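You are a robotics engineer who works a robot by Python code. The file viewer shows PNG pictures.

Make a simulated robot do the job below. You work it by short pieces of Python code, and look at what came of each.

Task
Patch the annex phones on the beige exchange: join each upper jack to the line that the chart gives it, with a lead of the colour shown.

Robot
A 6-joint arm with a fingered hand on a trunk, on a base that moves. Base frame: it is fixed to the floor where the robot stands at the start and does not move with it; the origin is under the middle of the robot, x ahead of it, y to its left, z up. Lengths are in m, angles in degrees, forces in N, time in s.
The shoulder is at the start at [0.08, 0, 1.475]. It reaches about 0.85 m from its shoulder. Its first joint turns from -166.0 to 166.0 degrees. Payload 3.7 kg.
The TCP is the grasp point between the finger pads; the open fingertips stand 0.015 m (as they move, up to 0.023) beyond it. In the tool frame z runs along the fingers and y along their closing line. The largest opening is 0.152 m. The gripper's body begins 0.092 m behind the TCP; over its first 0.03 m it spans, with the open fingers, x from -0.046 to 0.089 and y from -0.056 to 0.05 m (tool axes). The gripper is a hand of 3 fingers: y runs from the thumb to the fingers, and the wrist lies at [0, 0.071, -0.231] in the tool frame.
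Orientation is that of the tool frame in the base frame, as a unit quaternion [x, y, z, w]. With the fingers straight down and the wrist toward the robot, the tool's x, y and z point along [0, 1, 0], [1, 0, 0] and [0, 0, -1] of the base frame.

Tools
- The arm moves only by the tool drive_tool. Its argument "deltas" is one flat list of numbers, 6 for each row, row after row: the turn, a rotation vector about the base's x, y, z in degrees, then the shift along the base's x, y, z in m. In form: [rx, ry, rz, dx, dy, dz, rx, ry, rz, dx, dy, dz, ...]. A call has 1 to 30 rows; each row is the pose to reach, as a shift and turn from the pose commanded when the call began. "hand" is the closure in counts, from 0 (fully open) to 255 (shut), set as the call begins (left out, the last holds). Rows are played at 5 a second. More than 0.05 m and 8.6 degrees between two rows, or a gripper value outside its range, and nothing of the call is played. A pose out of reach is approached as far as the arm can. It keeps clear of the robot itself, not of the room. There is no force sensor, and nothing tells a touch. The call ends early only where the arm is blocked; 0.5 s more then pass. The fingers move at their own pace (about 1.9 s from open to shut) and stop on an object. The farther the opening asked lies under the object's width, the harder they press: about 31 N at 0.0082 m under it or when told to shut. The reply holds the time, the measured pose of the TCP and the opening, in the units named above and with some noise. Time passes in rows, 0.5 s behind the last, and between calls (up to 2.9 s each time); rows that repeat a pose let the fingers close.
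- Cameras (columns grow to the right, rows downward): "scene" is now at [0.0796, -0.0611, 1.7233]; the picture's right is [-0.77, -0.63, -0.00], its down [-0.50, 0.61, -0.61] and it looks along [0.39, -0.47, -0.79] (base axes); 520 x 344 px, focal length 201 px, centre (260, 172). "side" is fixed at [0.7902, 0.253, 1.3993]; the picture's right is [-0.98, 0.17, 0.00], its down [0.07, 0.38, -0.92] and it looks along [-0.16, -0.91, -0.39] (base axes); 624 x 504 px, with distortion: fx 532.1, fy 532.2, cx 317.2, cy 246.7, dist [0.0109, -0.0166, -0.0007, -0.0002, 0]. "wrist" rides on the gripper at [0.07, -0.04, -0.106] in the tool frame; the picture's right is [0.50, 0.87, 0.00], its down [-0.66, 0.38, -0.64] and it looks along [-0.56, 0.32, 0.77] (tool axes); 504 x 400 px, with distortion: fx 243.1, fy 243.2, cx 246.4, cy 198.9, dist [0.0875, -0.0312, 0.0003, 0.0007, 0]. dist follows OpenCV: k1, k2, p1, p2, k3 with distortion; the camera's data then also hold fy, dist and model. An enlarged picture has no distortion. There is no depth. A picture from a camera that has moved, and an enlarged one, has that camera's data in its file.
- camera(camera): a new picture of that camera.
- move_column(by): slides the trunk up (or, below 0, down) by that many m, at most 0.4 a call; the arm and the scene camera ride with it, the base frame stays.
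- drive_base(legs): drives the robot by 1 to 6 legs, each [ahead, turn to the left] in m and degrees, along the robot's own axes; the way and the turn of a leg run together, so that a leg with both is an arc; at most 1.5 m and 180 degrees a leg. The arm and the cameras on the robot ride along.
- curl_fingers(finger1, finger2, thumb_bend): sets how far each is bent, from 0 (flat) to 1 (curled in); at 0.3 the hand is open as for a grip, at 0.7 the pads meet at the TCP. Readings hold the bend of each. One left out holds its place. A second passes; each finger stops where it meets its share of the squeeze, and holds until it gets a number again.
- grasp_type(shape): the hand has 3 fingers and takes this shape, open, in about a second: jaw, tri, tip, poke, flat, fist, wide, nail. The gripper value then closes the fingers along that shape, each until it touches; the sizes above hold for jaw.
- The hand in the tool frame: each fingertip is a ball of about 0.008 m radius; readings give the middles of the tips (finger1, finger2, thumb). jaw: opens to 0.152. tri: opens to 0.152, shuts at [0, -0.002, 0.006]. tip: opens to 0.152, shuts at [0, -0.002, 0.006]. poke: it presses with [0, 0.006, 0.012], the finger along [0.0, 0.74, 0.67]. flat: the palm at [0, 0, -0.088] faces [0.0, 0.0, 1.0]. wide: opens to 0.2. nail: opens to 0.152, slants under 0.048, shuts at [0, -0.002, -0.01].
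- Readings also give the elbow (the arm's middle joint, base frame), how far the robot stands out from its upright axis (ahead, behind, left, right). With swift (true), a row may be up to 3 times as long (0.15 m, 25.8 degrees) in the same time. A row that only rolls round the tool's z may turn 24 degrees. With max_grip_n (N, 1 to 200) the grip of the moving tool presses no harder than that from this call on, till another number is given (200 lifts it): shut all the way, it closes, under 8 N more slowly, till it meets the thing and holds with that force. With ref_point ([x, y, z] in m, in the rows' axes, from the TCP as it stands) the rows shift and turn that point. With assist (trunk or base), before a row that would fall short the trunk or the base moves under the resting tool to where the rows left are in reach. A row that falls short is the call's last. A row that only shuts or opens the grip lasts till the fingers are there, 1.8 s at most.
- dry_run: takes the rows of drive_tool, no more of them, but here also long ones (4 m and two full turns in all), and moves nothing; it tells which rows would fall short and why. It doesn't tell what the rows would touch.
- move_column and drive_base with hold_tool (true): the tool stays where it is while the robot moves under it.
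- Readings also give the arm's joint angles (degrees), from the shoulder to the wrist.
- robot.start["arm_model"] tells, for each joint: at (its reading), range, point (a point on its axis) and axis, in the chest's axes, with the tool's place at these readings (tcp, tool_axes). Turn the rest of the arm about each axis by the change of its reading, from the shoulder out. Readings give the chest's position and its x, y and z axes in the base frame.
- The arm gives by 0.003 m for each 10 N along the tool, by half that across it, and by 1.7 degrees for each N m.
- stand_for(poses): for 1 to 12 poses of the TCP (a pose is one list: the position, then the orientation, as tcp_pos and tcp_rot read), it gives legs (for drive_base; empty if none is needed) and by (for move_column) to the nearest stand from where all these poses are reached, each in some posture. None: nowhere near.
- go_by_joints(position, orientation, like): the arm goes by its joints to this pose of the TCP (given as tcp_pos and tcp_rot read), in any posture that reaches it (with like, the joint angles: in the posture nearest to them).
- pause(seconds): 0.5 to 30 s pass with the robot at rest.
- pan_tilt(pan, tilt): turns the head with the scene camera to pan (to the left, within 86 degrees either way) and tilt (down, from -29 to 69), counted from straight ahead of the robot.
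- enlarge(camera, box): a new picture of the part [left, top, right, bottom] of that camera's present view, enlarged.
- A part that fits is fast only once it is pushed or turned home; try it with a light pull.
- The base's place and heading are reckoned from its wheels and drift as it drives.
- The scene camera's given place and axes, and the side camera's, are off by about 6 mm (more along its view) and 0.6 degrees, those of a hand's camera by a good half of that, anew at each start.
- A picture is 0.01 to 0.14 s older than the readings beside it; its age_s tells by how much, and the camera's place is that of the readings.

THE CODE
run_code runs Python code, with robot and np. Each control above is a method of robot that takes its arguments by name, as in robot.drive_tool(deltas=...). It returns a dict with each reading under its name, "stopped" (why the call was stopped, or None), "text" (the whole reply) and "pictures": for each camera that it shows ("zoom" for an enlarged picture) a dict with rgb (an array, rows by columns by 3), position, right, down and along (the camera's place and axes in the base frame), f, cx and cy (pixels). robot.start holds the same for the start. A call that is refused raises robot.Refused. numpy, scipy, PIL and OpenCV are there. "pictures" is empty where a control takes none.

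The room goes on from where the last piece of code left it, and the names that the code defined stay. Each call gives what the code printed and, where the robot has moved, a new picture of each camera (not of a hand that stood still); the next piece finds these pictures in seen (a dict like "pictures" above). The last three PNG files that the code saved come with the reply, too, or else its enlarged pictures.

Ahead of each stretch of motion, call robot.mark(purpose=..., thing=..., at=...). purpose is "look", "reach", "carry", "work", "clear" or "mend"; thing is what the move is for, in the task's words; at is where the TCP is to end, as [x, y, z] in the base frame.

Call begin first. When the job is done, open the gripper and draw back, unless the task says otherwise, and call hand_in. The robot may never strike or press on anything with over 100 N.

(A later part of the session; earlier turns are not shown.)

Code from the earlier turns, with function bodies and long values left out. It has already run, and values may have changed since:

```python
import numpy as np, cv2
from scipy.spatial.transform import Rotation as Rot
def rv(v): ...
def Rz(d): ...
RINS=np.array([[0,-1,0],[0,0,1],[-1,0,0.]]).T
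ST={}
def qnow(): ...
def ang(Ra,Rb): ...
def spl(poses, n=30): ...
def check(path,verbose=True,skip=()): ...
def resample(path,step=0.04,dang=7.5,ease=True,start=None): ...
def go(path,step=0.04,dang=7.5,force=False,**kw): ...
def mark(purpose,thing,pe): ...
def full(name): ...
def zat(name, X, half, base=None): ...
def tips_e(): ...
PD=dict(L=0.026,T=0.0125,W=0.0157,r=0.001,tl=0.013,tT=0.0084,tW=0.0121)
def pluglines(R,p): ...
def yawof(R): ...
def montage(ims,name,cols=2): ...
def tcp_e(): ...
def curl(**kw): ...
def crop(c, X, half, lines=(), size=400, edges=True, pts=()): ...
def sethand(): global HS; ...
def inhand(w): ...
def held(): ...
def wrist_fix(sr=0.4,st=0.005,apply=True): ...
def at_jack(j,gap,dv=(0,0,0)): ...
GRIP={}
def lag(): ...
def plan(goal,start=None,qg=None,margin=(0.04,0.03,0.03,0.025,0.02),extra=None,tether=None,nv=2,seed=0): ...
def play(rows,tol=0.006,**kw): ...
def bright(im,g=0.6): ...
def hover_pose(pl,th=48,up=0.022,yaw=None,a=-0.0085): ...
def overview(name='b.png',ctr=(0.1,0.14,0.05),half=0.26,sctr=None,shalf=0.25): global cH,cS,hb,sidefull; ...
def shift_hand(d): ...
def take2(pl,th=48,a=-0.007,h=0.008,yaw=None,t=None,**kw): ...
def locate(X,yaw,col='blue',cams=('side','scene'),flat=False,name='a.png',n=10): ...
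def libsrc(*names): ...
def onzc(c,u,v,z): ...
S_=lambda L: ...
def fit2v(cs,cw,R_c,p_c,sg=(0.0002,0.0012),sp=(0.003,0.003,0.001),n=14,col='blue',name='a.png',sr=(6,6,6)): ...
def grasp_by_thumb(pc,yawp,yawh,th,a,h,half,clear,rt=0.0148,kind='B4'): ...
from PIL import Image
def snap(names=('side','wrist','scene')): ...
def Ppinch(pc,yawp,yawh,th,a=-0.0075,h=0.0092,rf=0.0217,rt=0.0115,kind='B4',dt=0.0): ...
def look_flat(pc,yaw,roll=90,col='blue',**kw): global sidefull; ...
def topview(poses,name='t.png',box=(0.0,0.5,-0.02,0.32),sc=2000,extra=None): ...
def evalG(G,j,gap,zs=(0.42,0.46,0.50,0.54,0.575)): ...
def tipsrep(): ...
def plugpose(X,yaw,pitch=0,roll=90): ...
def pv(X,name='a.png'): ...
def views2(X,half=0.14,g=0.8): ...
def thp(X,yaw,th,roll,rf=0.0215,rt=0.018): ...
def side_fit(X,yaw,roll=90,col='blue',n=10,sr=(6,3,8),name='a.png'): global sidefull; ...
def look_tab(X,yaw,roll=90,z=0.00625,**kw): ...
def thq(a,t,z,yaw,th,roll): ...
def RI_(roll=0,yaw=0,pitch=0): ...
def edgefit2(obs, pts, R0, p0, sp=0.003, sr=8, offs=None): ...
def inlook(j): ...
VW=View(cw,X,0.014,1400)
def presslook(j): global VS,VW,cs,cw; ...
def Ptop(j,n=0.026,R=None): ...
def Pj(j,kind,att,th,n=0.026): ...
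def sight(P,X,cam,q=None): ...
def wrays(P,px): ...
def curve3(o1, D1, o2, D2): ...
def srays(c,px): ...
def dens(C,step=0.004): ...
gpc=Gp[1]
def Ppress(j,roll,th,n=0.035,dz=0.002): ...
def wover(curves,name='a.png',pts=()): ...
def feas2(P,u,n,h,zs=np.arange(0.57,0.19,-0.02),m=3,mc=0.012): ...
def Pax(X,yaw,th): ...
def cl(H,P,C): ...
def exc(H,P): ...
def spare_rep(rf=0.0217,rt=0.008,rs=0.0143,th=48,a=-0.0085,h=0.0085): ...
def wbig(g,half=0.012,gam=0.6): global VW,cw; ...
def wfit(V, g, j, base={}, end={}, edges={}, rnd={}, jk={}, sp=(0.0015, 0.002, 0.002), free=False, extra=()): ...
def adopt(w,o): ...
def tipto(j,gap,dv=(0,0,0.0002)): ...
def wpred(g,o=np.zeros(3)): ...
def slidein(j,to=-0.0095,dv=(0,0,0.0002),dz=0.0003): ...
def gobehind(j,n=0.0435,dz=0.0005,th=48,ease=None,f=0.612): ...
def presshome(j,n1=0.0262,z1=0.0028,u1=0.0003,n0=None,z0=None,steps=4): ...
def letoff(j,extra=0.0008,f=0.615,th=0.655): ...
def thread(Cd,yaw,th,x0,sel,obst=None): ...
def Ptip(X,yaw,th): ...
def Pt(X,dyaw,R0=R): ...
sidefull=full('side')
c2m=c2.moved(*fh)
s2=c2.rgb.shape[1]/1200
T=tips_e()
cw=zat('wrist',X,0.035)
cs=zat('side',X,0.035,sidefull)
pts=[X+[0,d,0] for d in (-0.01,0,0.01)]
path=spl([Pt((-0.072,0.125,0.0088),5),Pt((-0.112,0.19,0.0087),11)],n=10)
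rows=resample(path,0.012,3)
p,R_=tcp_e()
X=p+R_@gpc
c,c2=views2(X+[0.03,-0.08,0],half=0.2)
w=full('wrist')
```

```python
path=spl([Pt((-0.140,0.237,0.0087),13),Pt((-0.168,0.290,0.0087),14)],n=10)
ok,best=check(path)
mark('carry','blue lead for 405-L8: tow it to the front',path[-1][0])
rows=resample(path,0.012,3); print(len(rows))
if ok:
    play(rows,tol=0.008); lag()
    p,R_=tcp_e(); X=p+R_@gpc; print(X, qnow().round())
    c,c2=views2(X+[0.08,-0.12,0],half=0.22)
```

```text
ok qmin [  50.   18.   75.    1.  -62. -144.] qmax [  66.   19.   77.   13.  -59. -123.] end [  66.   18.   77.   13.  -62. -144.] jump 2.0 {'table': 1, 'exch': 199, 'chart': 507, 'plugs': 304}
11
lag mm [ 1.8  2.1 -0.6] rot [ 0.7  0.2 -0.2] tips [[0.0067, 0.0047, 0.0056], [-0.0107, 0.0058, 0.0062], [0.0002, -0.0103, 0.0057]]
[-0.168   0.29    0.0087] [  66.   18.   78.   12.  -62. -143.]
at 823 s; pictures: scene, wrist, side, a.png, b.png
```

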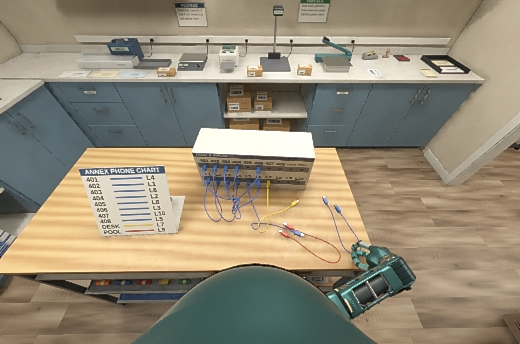

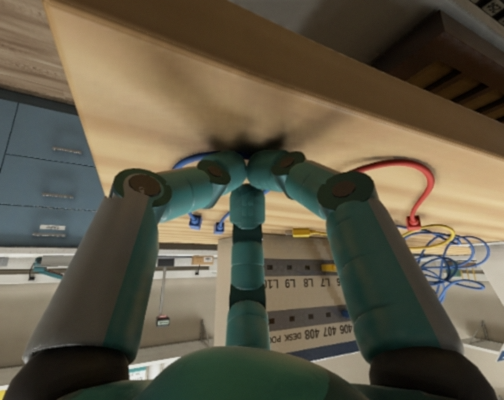

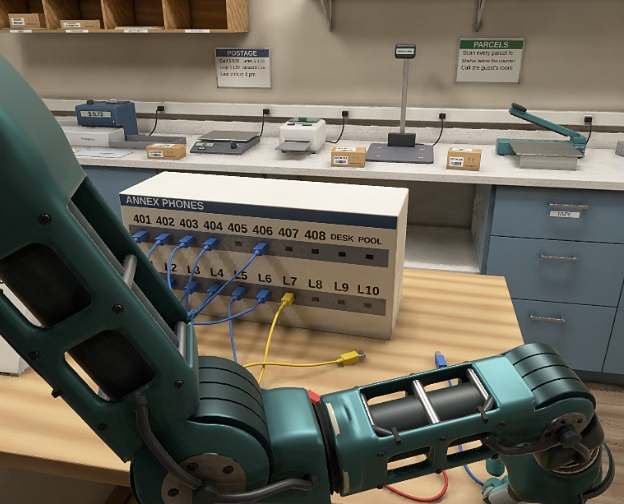

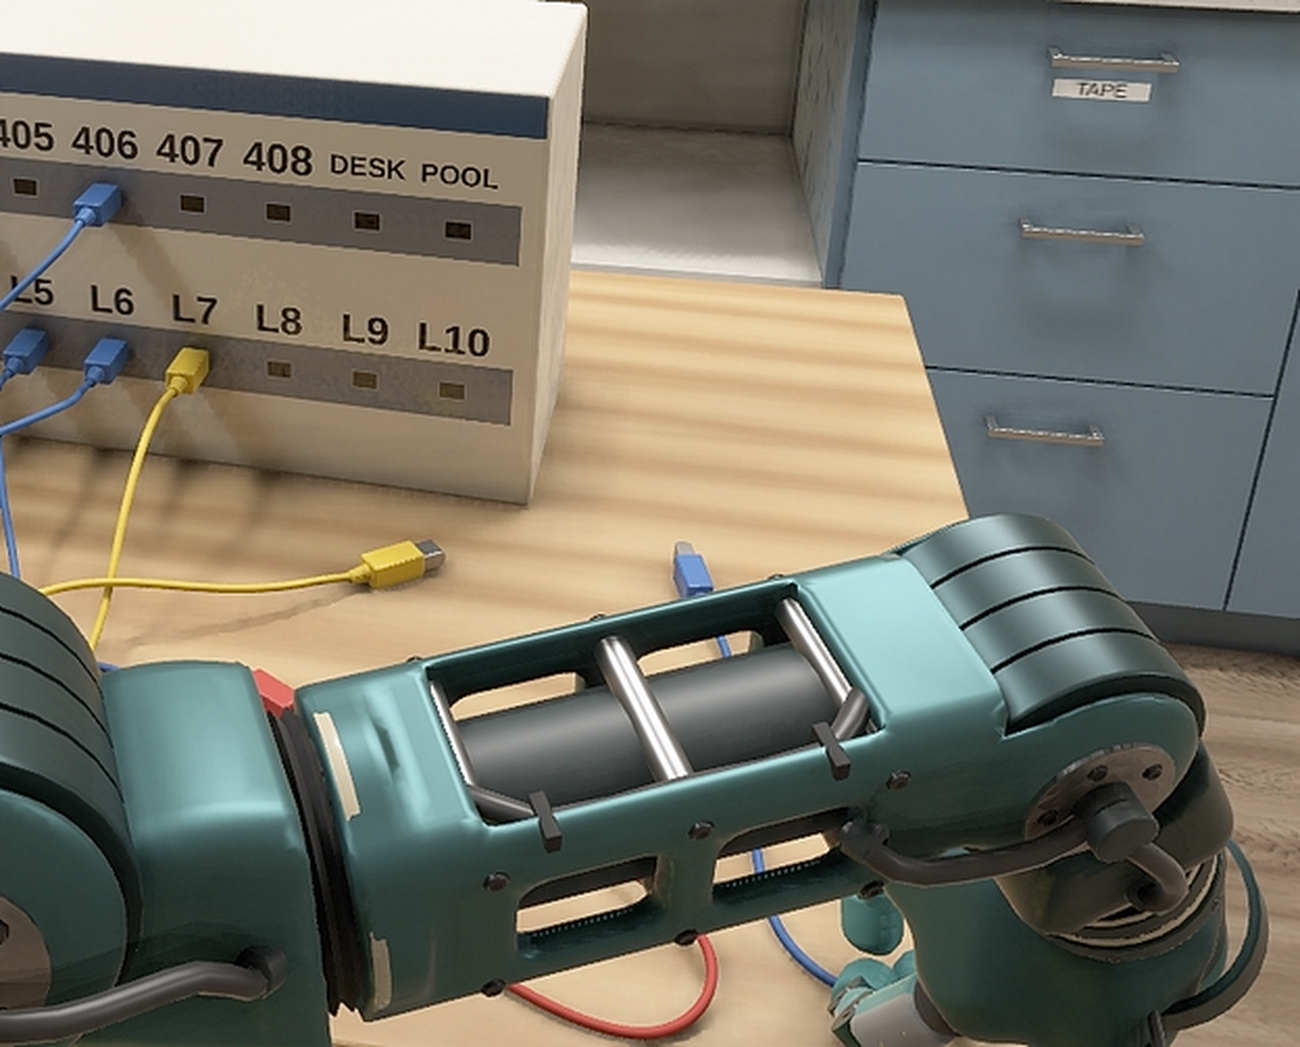

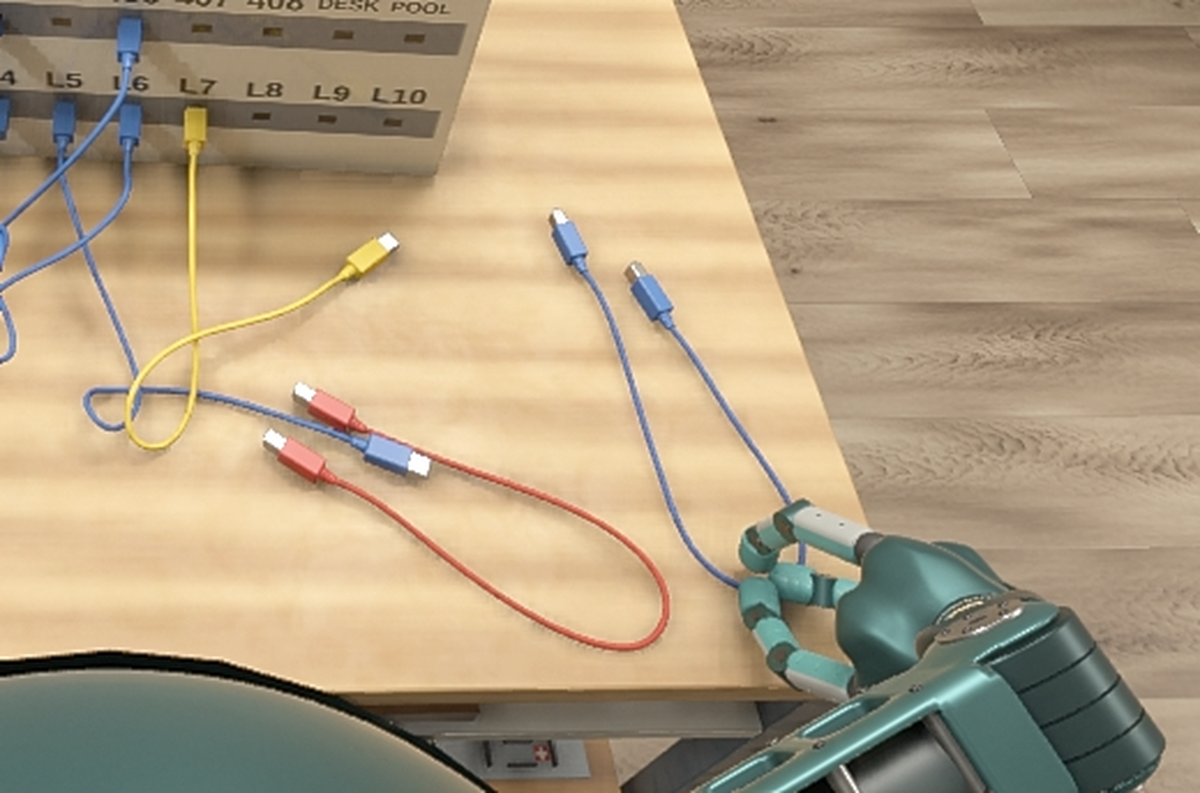

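```python
overview('b.png',ctr=(0.1,0.14,0.05))
plY=locate(np.array([0.055,0.081,0.006]),-139,'yellow',flat=True)
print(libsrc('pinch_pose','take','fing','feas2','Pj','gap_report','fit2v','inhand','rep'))
print(GRIP, PD)
```

```text
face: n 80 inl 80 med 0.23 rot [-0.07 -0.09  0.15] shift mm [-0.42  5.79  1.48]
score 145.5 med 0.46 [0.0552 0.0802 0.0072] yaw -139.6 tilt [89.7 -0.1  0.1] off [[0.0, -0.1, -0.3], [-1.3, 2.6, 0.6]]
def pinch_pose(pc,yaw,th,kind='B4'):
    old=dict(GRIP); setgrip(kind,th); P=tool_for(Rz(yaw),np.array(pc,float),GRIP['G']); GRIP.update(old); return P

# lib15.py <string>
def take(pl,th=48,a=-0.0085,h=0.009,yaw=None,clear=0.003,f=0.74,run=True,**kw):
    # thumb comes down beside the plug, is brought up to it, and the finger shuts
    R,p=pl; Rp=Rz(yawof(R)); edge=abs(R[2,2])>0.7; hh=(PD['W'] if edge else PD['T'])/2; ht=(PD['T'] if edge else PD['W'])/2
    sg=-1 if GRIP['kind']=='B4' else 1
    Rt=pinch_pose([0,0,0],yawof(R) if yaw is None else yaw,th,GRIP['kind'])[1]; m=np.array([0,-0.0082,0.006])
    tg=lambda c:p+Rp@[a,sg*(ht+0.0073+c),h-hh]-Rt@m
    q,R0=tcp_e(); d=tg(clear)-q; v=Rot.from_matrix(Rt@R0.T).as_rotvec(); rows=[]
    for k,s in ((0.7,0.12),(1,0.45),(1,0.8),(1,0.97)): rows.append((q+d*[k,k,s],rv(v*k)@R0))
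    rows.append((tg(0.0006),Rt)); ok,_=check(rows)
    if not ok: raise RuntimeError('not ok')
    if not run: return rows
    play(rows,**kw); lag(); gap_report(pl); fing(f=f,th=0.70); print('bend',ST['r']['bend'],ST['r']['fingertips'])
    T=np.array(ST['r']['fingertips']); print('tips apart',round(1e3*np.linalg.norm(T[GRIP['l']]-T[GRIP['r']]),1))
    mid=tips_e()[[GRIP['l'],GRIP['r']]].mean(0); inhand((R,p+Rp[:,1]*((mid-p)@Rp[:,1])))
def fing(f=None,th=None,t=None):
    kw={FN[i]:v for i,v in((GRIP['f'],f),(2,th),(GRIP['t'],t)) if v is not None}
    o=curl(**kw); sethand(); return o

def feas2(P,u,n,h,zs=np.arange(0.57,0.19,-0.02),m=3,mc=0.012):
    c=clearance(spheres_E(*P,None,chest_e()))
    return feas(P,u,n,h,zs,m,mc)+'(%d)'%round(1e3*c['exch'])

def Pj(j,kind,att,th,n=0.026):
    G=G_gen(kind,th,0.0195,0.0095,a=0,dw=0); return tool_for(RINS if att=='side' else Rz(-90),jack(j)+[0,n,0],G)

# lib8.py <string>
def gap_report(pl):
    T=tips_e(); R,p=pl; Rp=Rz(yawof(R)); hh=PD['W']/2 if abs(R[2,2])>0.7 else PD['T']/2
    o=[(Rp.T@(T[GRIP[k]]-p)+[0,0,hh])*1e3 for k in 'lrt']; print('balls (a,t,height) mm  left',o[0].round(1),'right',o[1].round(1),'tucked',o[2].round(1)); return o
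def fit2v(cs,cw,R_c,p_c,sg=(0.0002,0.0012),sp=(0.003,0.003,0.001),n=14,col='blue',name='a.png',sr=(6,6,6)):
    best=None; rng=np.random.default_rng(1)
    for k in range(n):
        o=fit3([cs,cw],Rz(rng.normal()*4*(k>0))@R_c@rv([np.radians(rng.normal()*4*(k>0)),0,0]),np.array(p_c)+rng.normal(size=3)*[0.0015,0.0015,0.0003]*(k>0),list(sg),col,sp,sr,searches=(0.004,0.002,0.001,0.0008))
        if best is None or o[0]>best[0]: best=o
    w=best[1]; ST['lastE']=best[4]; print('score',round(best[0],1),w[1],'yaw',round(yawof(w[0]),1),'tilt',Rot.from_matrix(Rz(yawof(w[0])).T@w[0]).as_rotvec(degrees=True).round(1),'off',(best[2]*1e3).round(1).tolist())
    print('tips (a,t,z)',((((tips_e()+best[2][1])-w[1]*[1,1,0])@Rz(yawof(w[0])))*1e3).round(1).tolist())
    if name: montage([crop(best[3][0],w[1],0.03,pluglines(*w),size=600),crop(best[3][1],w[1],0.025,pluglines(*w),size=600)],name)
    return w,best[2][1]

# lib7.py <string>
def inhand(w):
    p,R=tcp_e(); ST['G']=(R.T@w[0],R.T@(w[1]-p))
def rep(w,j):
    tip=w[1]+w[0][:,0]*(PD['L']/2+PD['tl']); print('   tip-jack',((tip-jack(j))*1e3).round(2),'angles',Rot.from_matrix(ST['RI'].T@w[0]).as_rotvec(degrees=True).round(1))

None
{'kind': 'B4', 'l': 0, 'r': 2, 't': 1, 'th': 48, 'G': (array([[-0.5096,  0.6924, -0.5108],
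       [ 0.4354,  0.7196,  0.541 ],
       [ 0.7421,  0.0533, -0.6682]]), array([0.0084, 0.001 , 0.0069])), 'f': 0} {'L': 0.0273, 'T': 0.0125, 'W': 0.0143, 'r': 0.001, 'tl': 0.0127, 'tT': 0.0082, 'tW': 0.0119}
at 823 s; pictures: b.png, a.png
```

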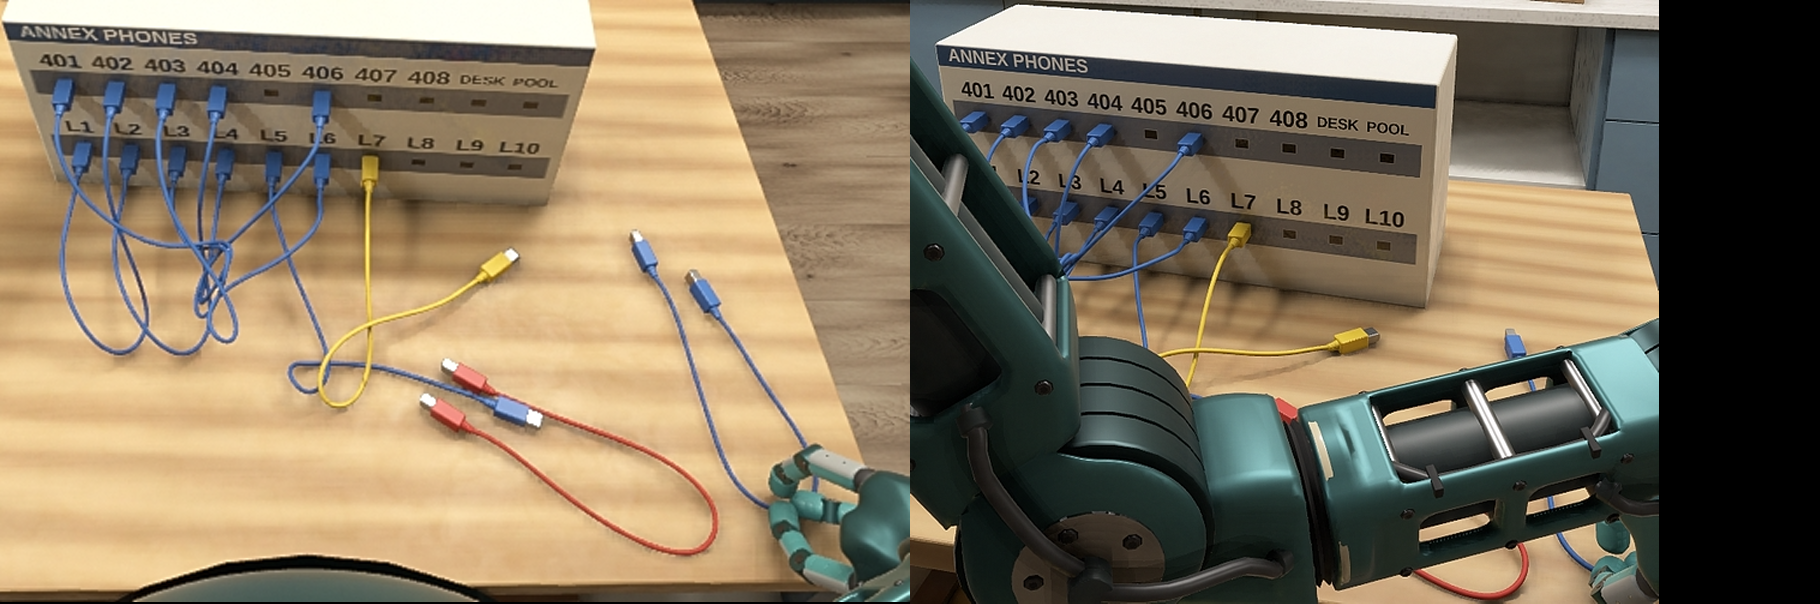

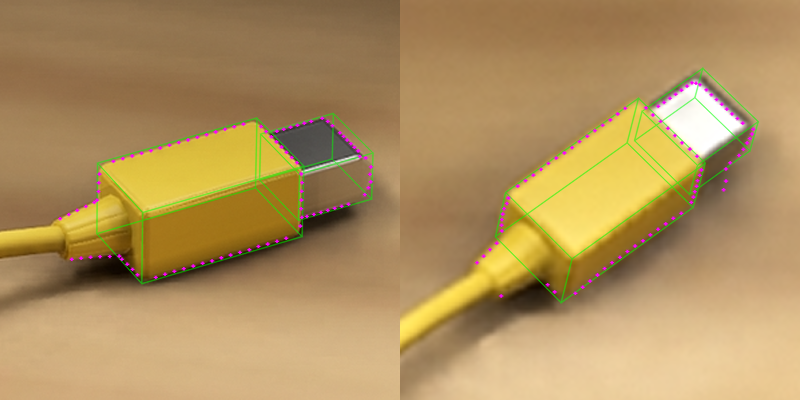

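```python
plY=(plY[0],np.array([0.0555,0.0812,PD['T']/2]))
Ph=hover_pose(plY,th=48,up=0.034)
p,R_=tcp_e()
S=(p+[0.004,-0.004,0.035],R_)
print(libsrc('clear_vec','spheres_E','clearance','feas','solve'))
path=plan(Ph,start=S)
full_path=[(p+[0,0,0.008],R_),(p+[0.002,-0.002,0.02],R_),S]+path
print(check(full_path))
```

```text
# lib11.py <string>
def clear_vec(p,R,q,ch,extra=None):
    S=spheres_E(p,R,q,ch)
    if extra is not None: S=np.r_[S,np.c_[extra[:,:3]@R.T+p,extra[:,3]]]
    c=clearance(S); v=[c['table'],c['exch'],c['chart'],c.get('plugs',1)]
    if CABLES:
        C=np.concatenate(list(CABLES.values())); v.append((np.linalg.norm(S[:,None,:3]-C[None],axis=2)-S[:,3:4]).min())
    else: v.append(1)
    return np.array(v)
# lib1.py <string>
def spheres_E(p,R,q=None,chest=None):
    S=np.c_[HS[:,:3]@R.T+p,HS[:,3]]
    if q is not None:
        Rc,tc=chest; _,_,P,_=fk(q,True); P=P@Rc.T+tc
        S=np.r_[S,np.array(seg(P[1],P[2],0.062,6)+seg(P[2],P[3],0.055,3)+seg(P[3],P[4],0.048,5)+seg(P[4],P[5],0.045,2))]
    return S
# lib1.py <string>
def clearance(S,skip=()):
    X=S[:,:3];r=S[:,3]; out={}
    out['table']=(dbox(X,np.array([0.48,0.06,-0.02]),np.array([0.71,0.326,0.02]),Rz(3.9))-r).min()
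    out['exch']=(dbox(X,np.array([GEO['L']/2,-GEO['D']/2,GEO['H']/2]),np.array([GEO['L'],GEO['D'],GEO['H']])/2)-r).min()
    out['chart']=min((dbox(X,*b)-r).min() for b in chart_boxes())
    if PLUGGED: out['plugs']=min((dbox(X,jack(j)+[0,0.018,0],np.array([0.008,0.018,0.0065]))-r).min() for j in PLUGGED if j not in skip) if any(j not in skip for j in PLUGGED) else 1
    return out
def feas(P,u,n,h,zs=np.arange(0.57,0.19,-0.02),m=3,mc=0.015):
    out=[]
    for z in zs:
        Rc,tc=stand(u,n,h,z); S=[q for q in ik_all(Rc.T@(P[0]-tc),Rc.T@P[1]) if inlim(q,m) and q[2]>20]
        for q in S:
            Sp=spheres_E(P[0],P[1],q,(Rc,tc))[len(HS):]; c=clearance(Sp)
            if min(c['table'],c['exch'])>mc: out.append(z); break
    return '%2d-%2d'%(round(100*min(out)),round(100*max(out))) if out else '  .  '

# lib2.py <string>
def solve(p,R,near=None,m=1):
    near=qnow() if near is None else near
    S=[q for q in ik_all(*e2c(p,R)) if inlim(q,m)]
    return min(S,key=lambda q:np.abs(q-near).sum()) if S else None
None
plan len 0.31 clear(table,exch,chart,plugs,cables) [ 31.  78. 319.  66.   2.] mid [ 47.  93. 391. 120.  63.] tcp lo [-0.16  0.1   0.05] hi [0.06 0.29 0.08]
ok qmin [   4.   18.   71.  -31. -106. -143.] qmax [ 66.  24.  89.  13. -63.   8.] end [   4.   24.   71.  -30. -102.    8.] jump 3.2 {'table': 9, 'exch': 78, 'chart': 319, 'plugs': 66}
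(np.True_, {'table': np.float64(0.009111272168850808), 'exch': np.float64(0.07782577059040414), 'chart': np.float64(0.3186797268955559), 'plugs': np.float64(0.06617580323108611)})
at 823 s; pictures: none, as the robot has not moved
```

```python
ST['what']='yellow lead for DESK-L7'
mark('reach','yellow lead for DESK-L7: its free plug',Ph[0]-[0,0,0.03])
go(full_path); curl(finger1=0.585,finger2=0.668,thumb_bend=0.70); sethand()
wrist_fix()
pl,off=look_flat(plY[1],-139.6,col='yellow')
```

```text
ok qmin [   4.   18.   71.  -31. -106. -143.] qmax [ 66.  24.  89.  13. -63.   8.] end [   4.   24.   71.  -30. -102.    8.] jump 3.2 {'table': 9, 'exch': 78, 'chart': 319, 'plugs': 66}
face: n 6 inl 6 med 0.3 rot [-0.27 -0.61  0.11] shift mm [ 1.98 -0.16  0.01]
score 96.5 [0.0555 0.0786 0.0062] yaw -138.9 tilt [89.9 -0.2  0.2] off [[0.1, 0.0, -0.0], [-3.8, 0.1, 1.3]]
tips (a,t,z) [[-16.1, 18.3, 40.6], [1.2, -15.3, 55.9], [-12.9, -16.5, 40.5]]
at 827 s; pictures: scene, wrist, side, a.png
```

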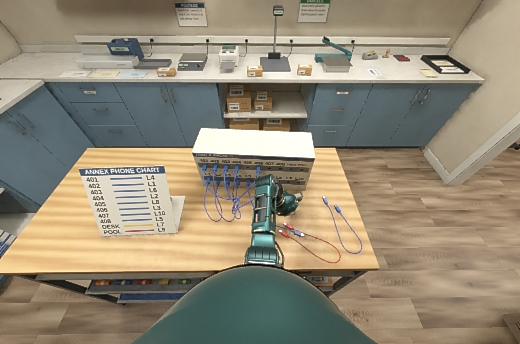

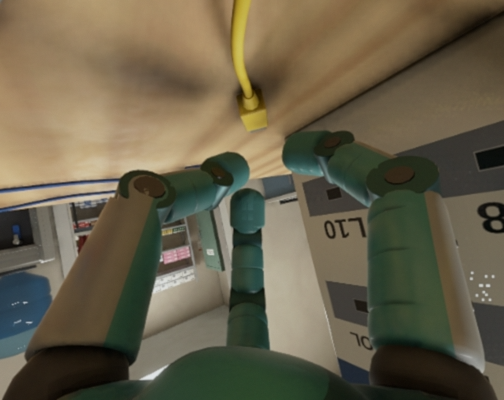

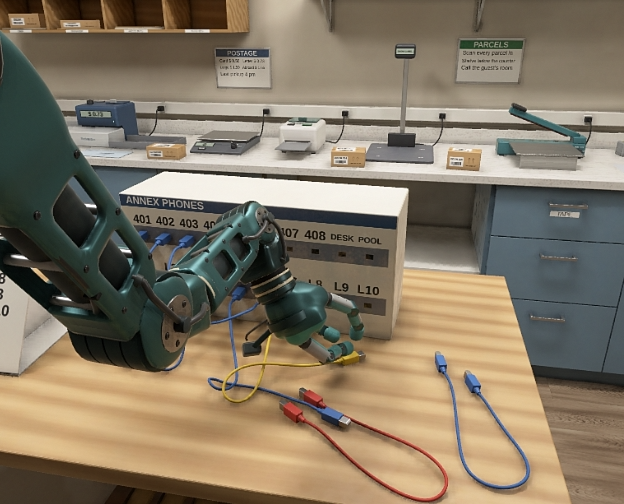

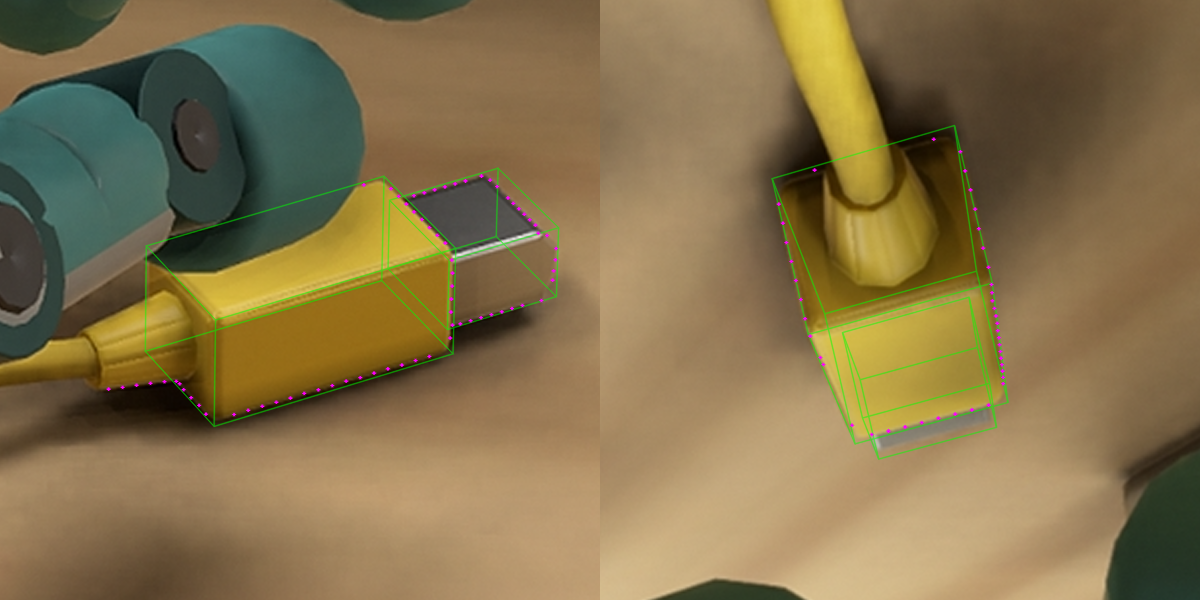

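```python
shift_hand(off*0.9)
pl,off=look_flat(pl[1],-139,col='yellow')
```

```text
score 101.8 [0.0556 0.0776 0.0056] yaw -138.9 tilt [89.8 -0.3  0.3] off [[0.0, -0.0, 0.0], [-0.1, -0.9, -0.4]]
tips (a,t,z) [[-16.3, 18.3, 40.1], [1.0, -15.3, 55.4], [-13.1, -16.5, 40.0]]
at 827 s; pictures: a.png
```

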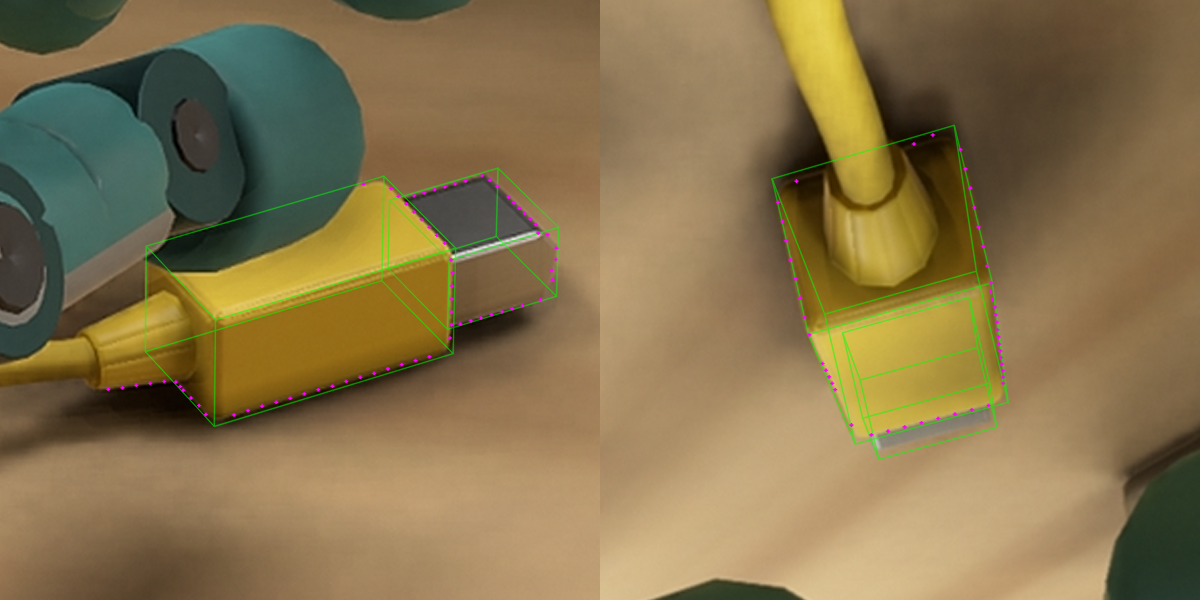

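```python
dz=PD['T']/2-pl[1][2]
shift_hand(off+[0,0,dz]); pl=(Rz(yawof(pl[0]))@rv([np.pi/2,0,0]),pl[1]+[0,0,dz])
take2(pl,th=48,a=-0.008,h=0.009)
g=held(); wbig(g,half=0.016)
```

```text
ok qmin [   4.   25.   62.  -30. -101.    8.] qmax [  4.  26.  70. -30. -95.  11.] end [  4.  26.  62. -30. -95.  11.] jump 2.9 {'table': 0, 'exch': 60, 'chart': 321, 'plugs': 56}
lag mm [ 0.7  0.3 -0.9] rot [ 0.3  0.  -0.2] tips [[0.0262, 0.0157, 0.0059], [-0.0138, 0.0079, 0.0066], [0.0002, -0.0076, 0.0065]]
balls (a,t,height) mm  left [-11.   20.3   8.6] right [ -7.5 -14.5   8.9] tucked [  6.5 -13.   24.4]
bend [0.62, 0.66, 0.7] [[0.0194, 0.0107, 0.0095], [-0.0138, 0.0079, 0.0066], [-0.0014, -0.0091, 0.0067]] tips apart 28.9
at 830 s; pictures: scene, wrist, side, a.png
```

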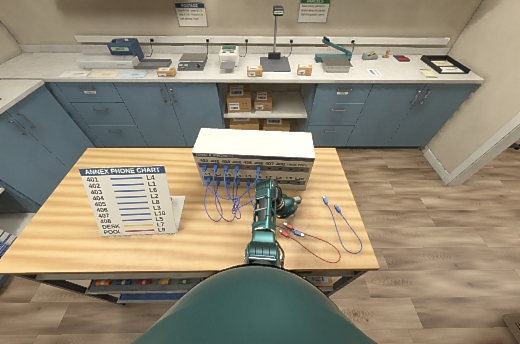

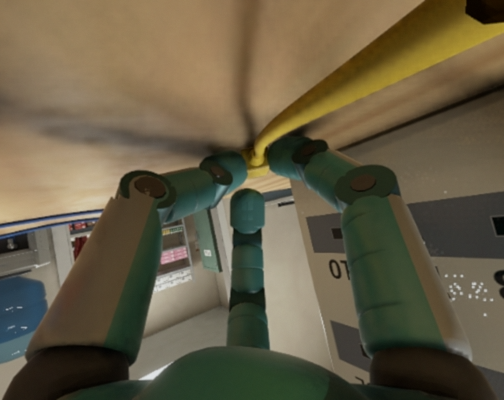

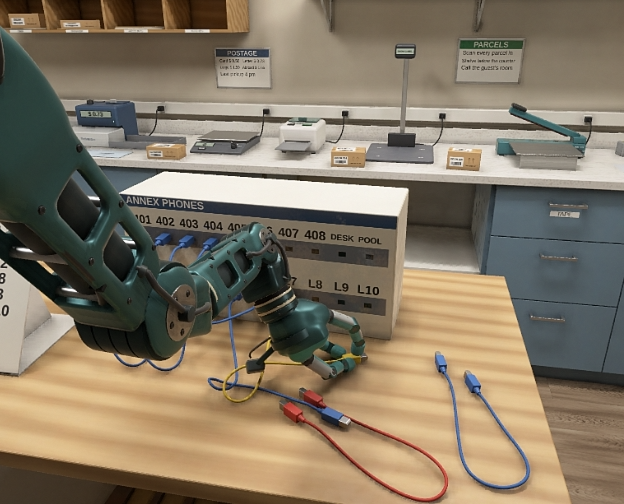

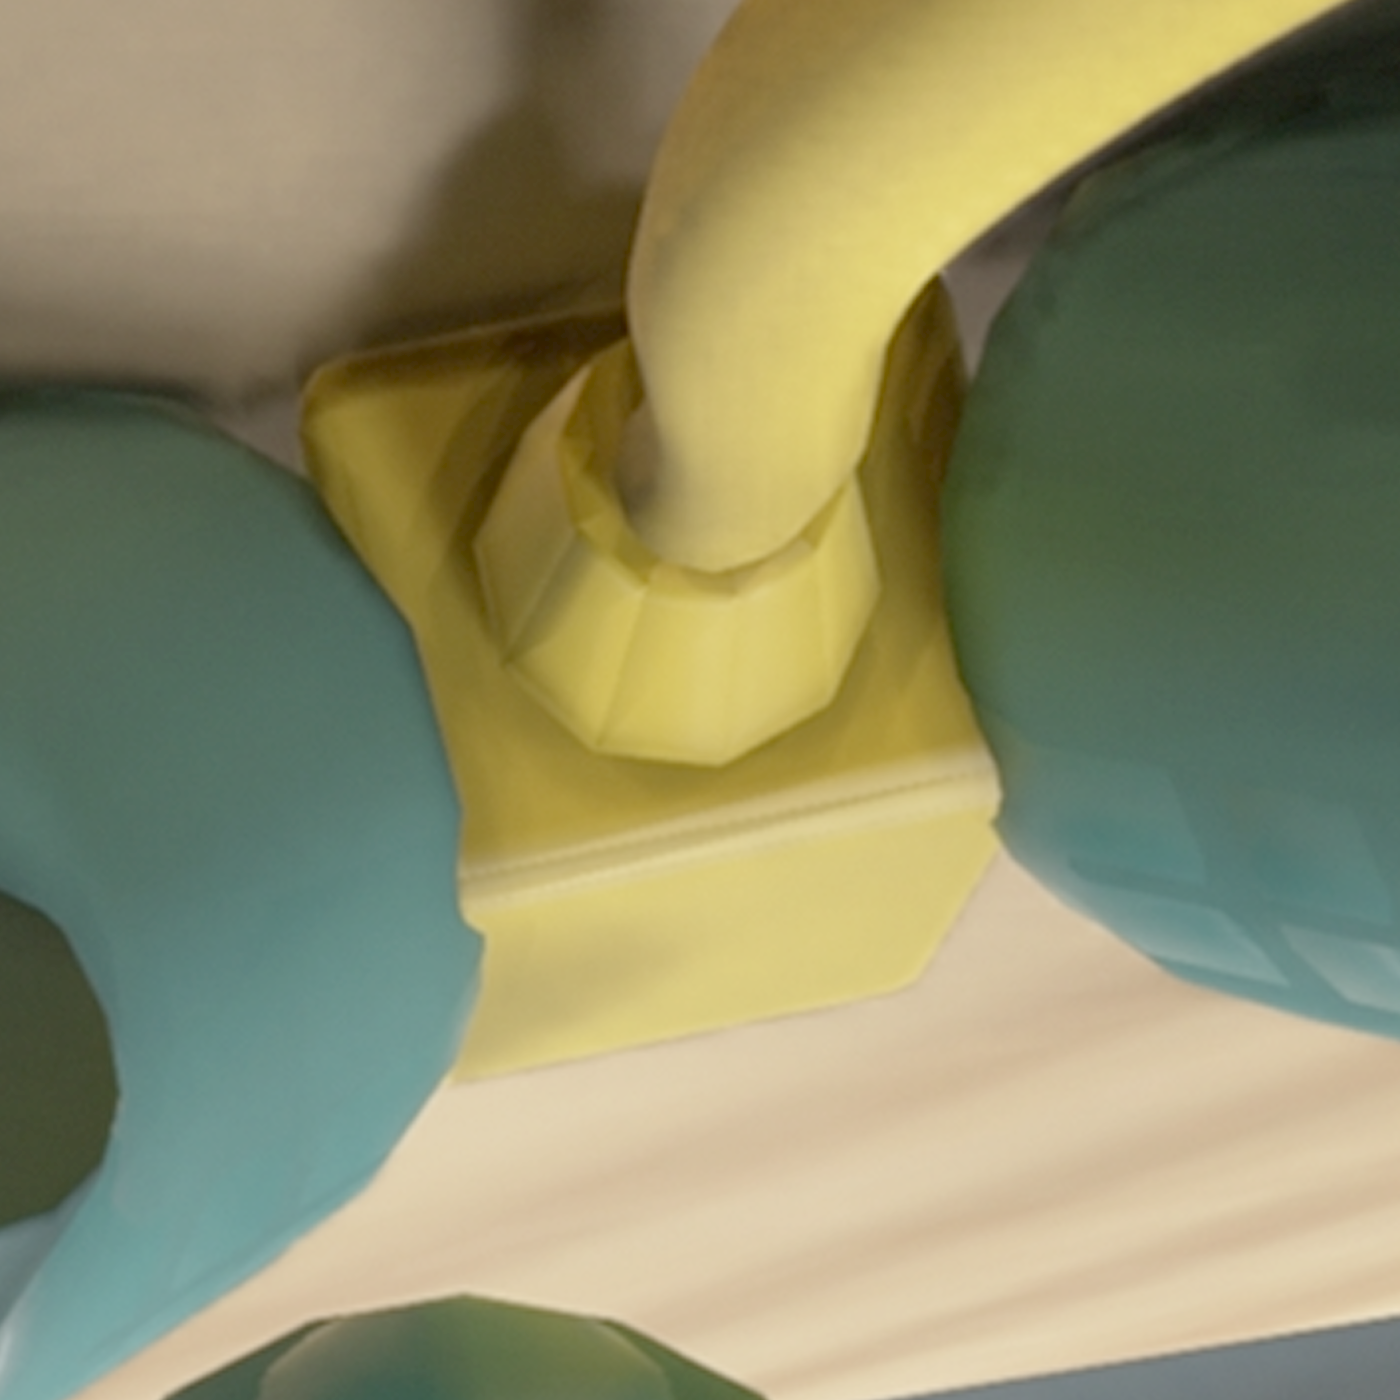

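```python
r=robot.camera(camera='side'); print({k:r[k] for k in r if k not in('pictures','text')})
cs=zat('side',g[1],0.03)
Image.fromarray(bright(crop(cs,g[1],0.028,pluglines(*g),size=1000,edges=False),0.6)).save('b.png')
print(ST['G'], RINS); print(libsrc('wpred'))
print(wpred(VW,g) if 'wpred' in globals() else '')
```

```text
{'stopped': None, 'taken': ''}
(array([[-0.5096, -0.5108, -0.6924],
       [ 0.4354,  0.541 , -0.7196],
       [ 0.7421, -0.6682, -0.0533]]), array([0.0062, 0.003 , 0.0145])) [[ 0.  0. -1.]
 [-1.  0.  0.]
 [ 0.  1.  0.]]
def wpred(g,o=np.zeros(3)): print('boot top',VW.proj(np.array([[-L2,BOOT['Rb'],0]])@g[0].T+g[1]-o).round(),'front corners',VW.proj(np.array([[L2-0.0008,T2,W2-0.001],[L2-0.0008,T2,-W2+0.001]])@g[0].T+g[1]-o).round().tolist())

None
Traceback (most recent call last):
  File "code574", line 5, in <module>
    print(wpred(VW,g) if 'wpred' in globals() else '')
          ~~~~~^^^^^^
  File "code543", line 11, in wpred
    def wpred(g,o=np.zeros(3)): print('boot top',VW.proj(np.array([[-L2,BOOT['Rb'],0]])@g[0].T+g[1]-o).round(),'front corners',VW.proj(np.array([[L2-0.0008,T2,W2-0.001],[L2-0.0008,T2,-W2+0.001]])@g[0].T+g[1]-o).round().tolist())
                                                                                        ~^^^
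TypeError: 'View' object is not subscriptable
at 830 s; pictures: b.png
```

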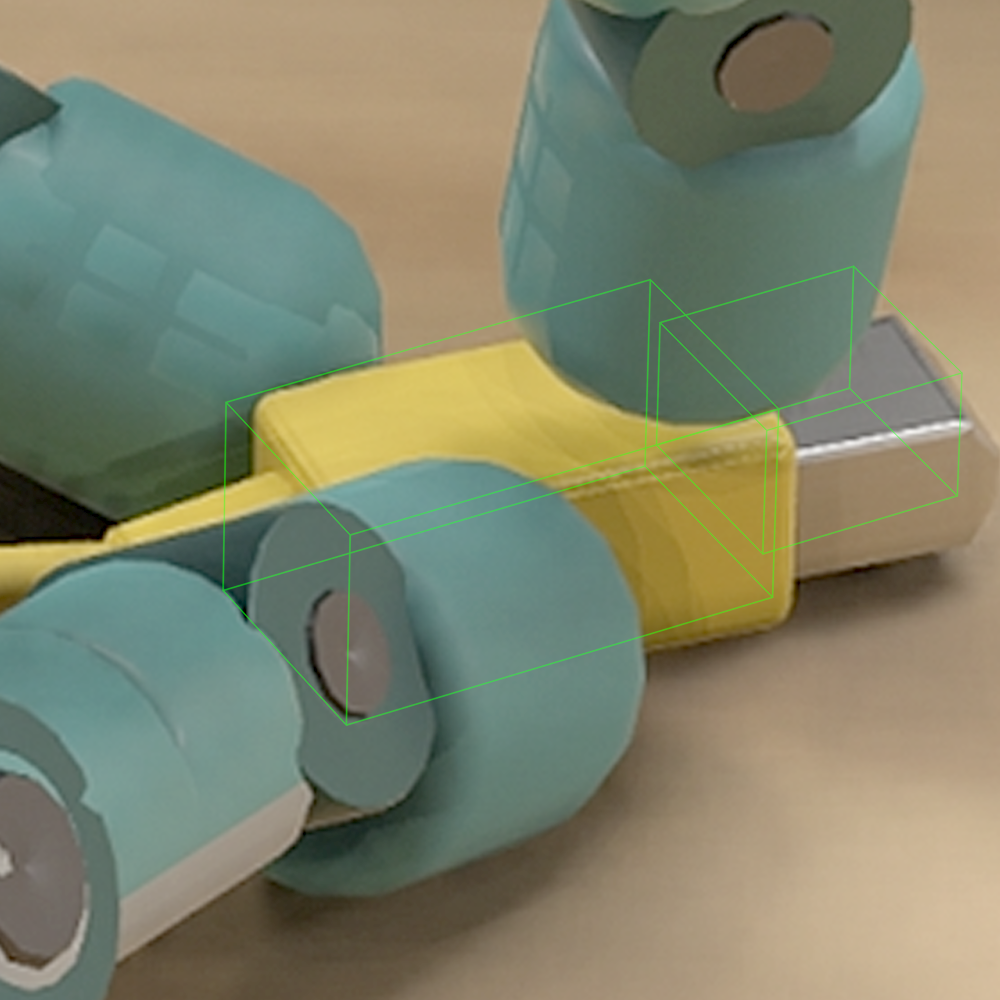

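```python
w,o=wfit(VW,g,'DESK',base={0:(718,766),1:(598,750),2:(505,660),3:(478,545),-1:(832,698),-2:(878,585)},end={0:(735,598),1:(643,587),2:(578,525),3:(562,443),-1:(815,553)},edges={'--0':[(400,345),(600,302)],'++0':[(470,1080),(890,990)],'0+-':[(985,868),(930,958)],'-0-':[(958,330)]},sp=(0.003,0.002,0.002))
print(yawof(w[0]),w[1],Rot.from_matrix(Rz(yawof(w[0])).T@w[0]).as_rotvec(degrees=True).round(1))
Image.fromarray(bright(crop(cs,g[1],0.028,pluglines(*w),size=1000,edges=False),0.6)).save('b.png')
```

```text
res [0.7, -1.0, -0.5, -0.2, -0.5, 1.9, -0.3, 0.3, -1.1, 0.9, 0.0, 1.0, 0.5, -0.6, 1.1, -0.2, 0.4, 0.4, -0.4, -1.1, -0.1, -0.4, -0.6, 0.1, -1.0, -0.4, 0.7, 0.8, -0.9]
cam off [ 0.04 -0.01  0.03] boot [4.35 2.91 9.7 ] sd [0.3 0.2 0.1 0.6 0.3 0.4]
   tip-jack [ -58.66   64.25 -147.08] angles [ -0.  -57.1   0.4]
   pinch in plug [[-12.0, 2.2, -14.3], [-8.0, 4.0, 14.2]]
-147.13316076425923 [0.0511 0.0786 0.0049] [90.1 -0.2  0.2]
at 830 s; pictures: b.png
```

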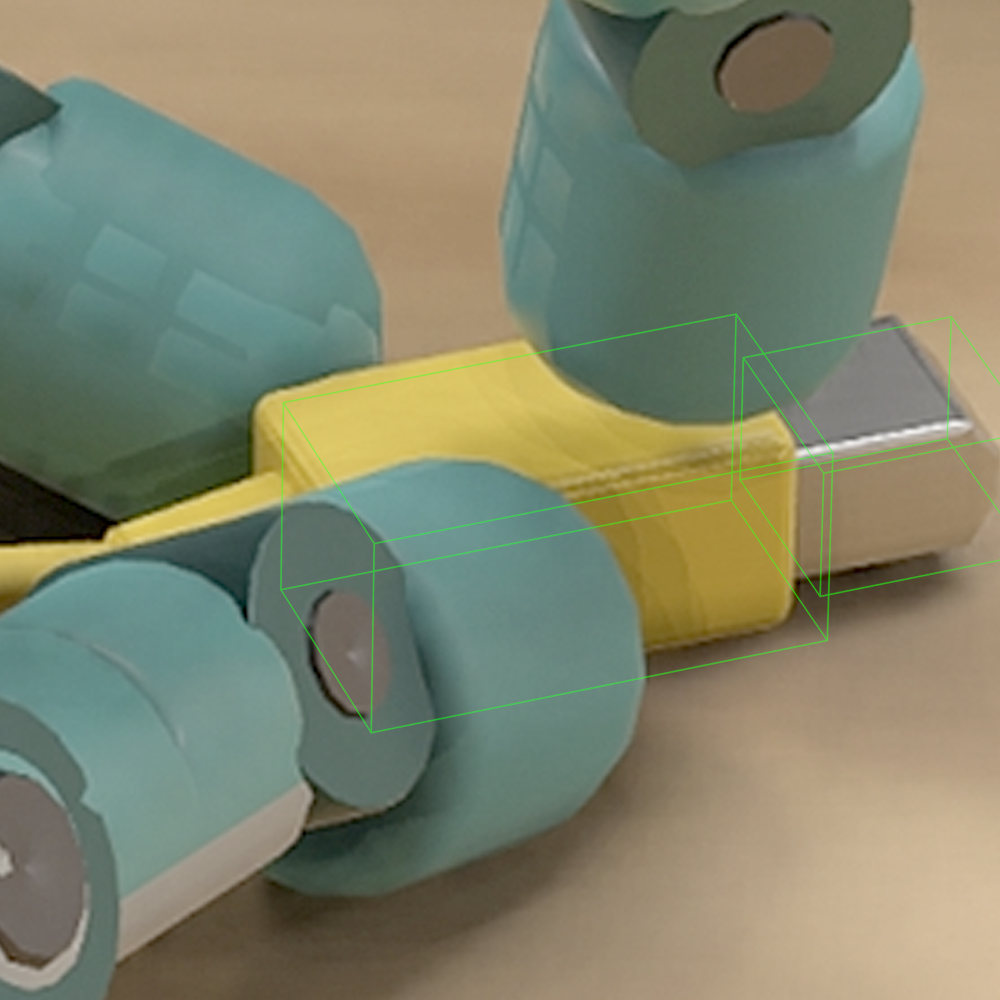

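```python
inhand((w[0],w[1]+[0.0015,0.001,0.0008]))
p,R_=tcp_e()
mark('carry','yellow lead for DESK-L7: plug to jack DESK',at_jack('DESK',0.008)[0])
play([(p+[0,0,0.002],R_),(p+[0,0,0.005],R_),(p+[0,0,0.009],R_)]); lag(); tipsrep()
g=held(); wbig(g,half=0.014)
```

```text
lag mm [ 1.3  0.9 -2.1] rot [ 0.6 -0.1 -0.2] tips [[0.0194, 0.0107, 0.0095], [-0.0138, 0.0079, 0.0066], [0.0002, -0.0078, 0.0068]]
[0.61, 0.66, 0.7] [[19.4, 10.7, 9.5], [-13.8, 7.9, 6.6], [0.2, -7.8, 6.8]] apart 26.8
at 831 s; pictures: scene, wrist, side, a.png
```

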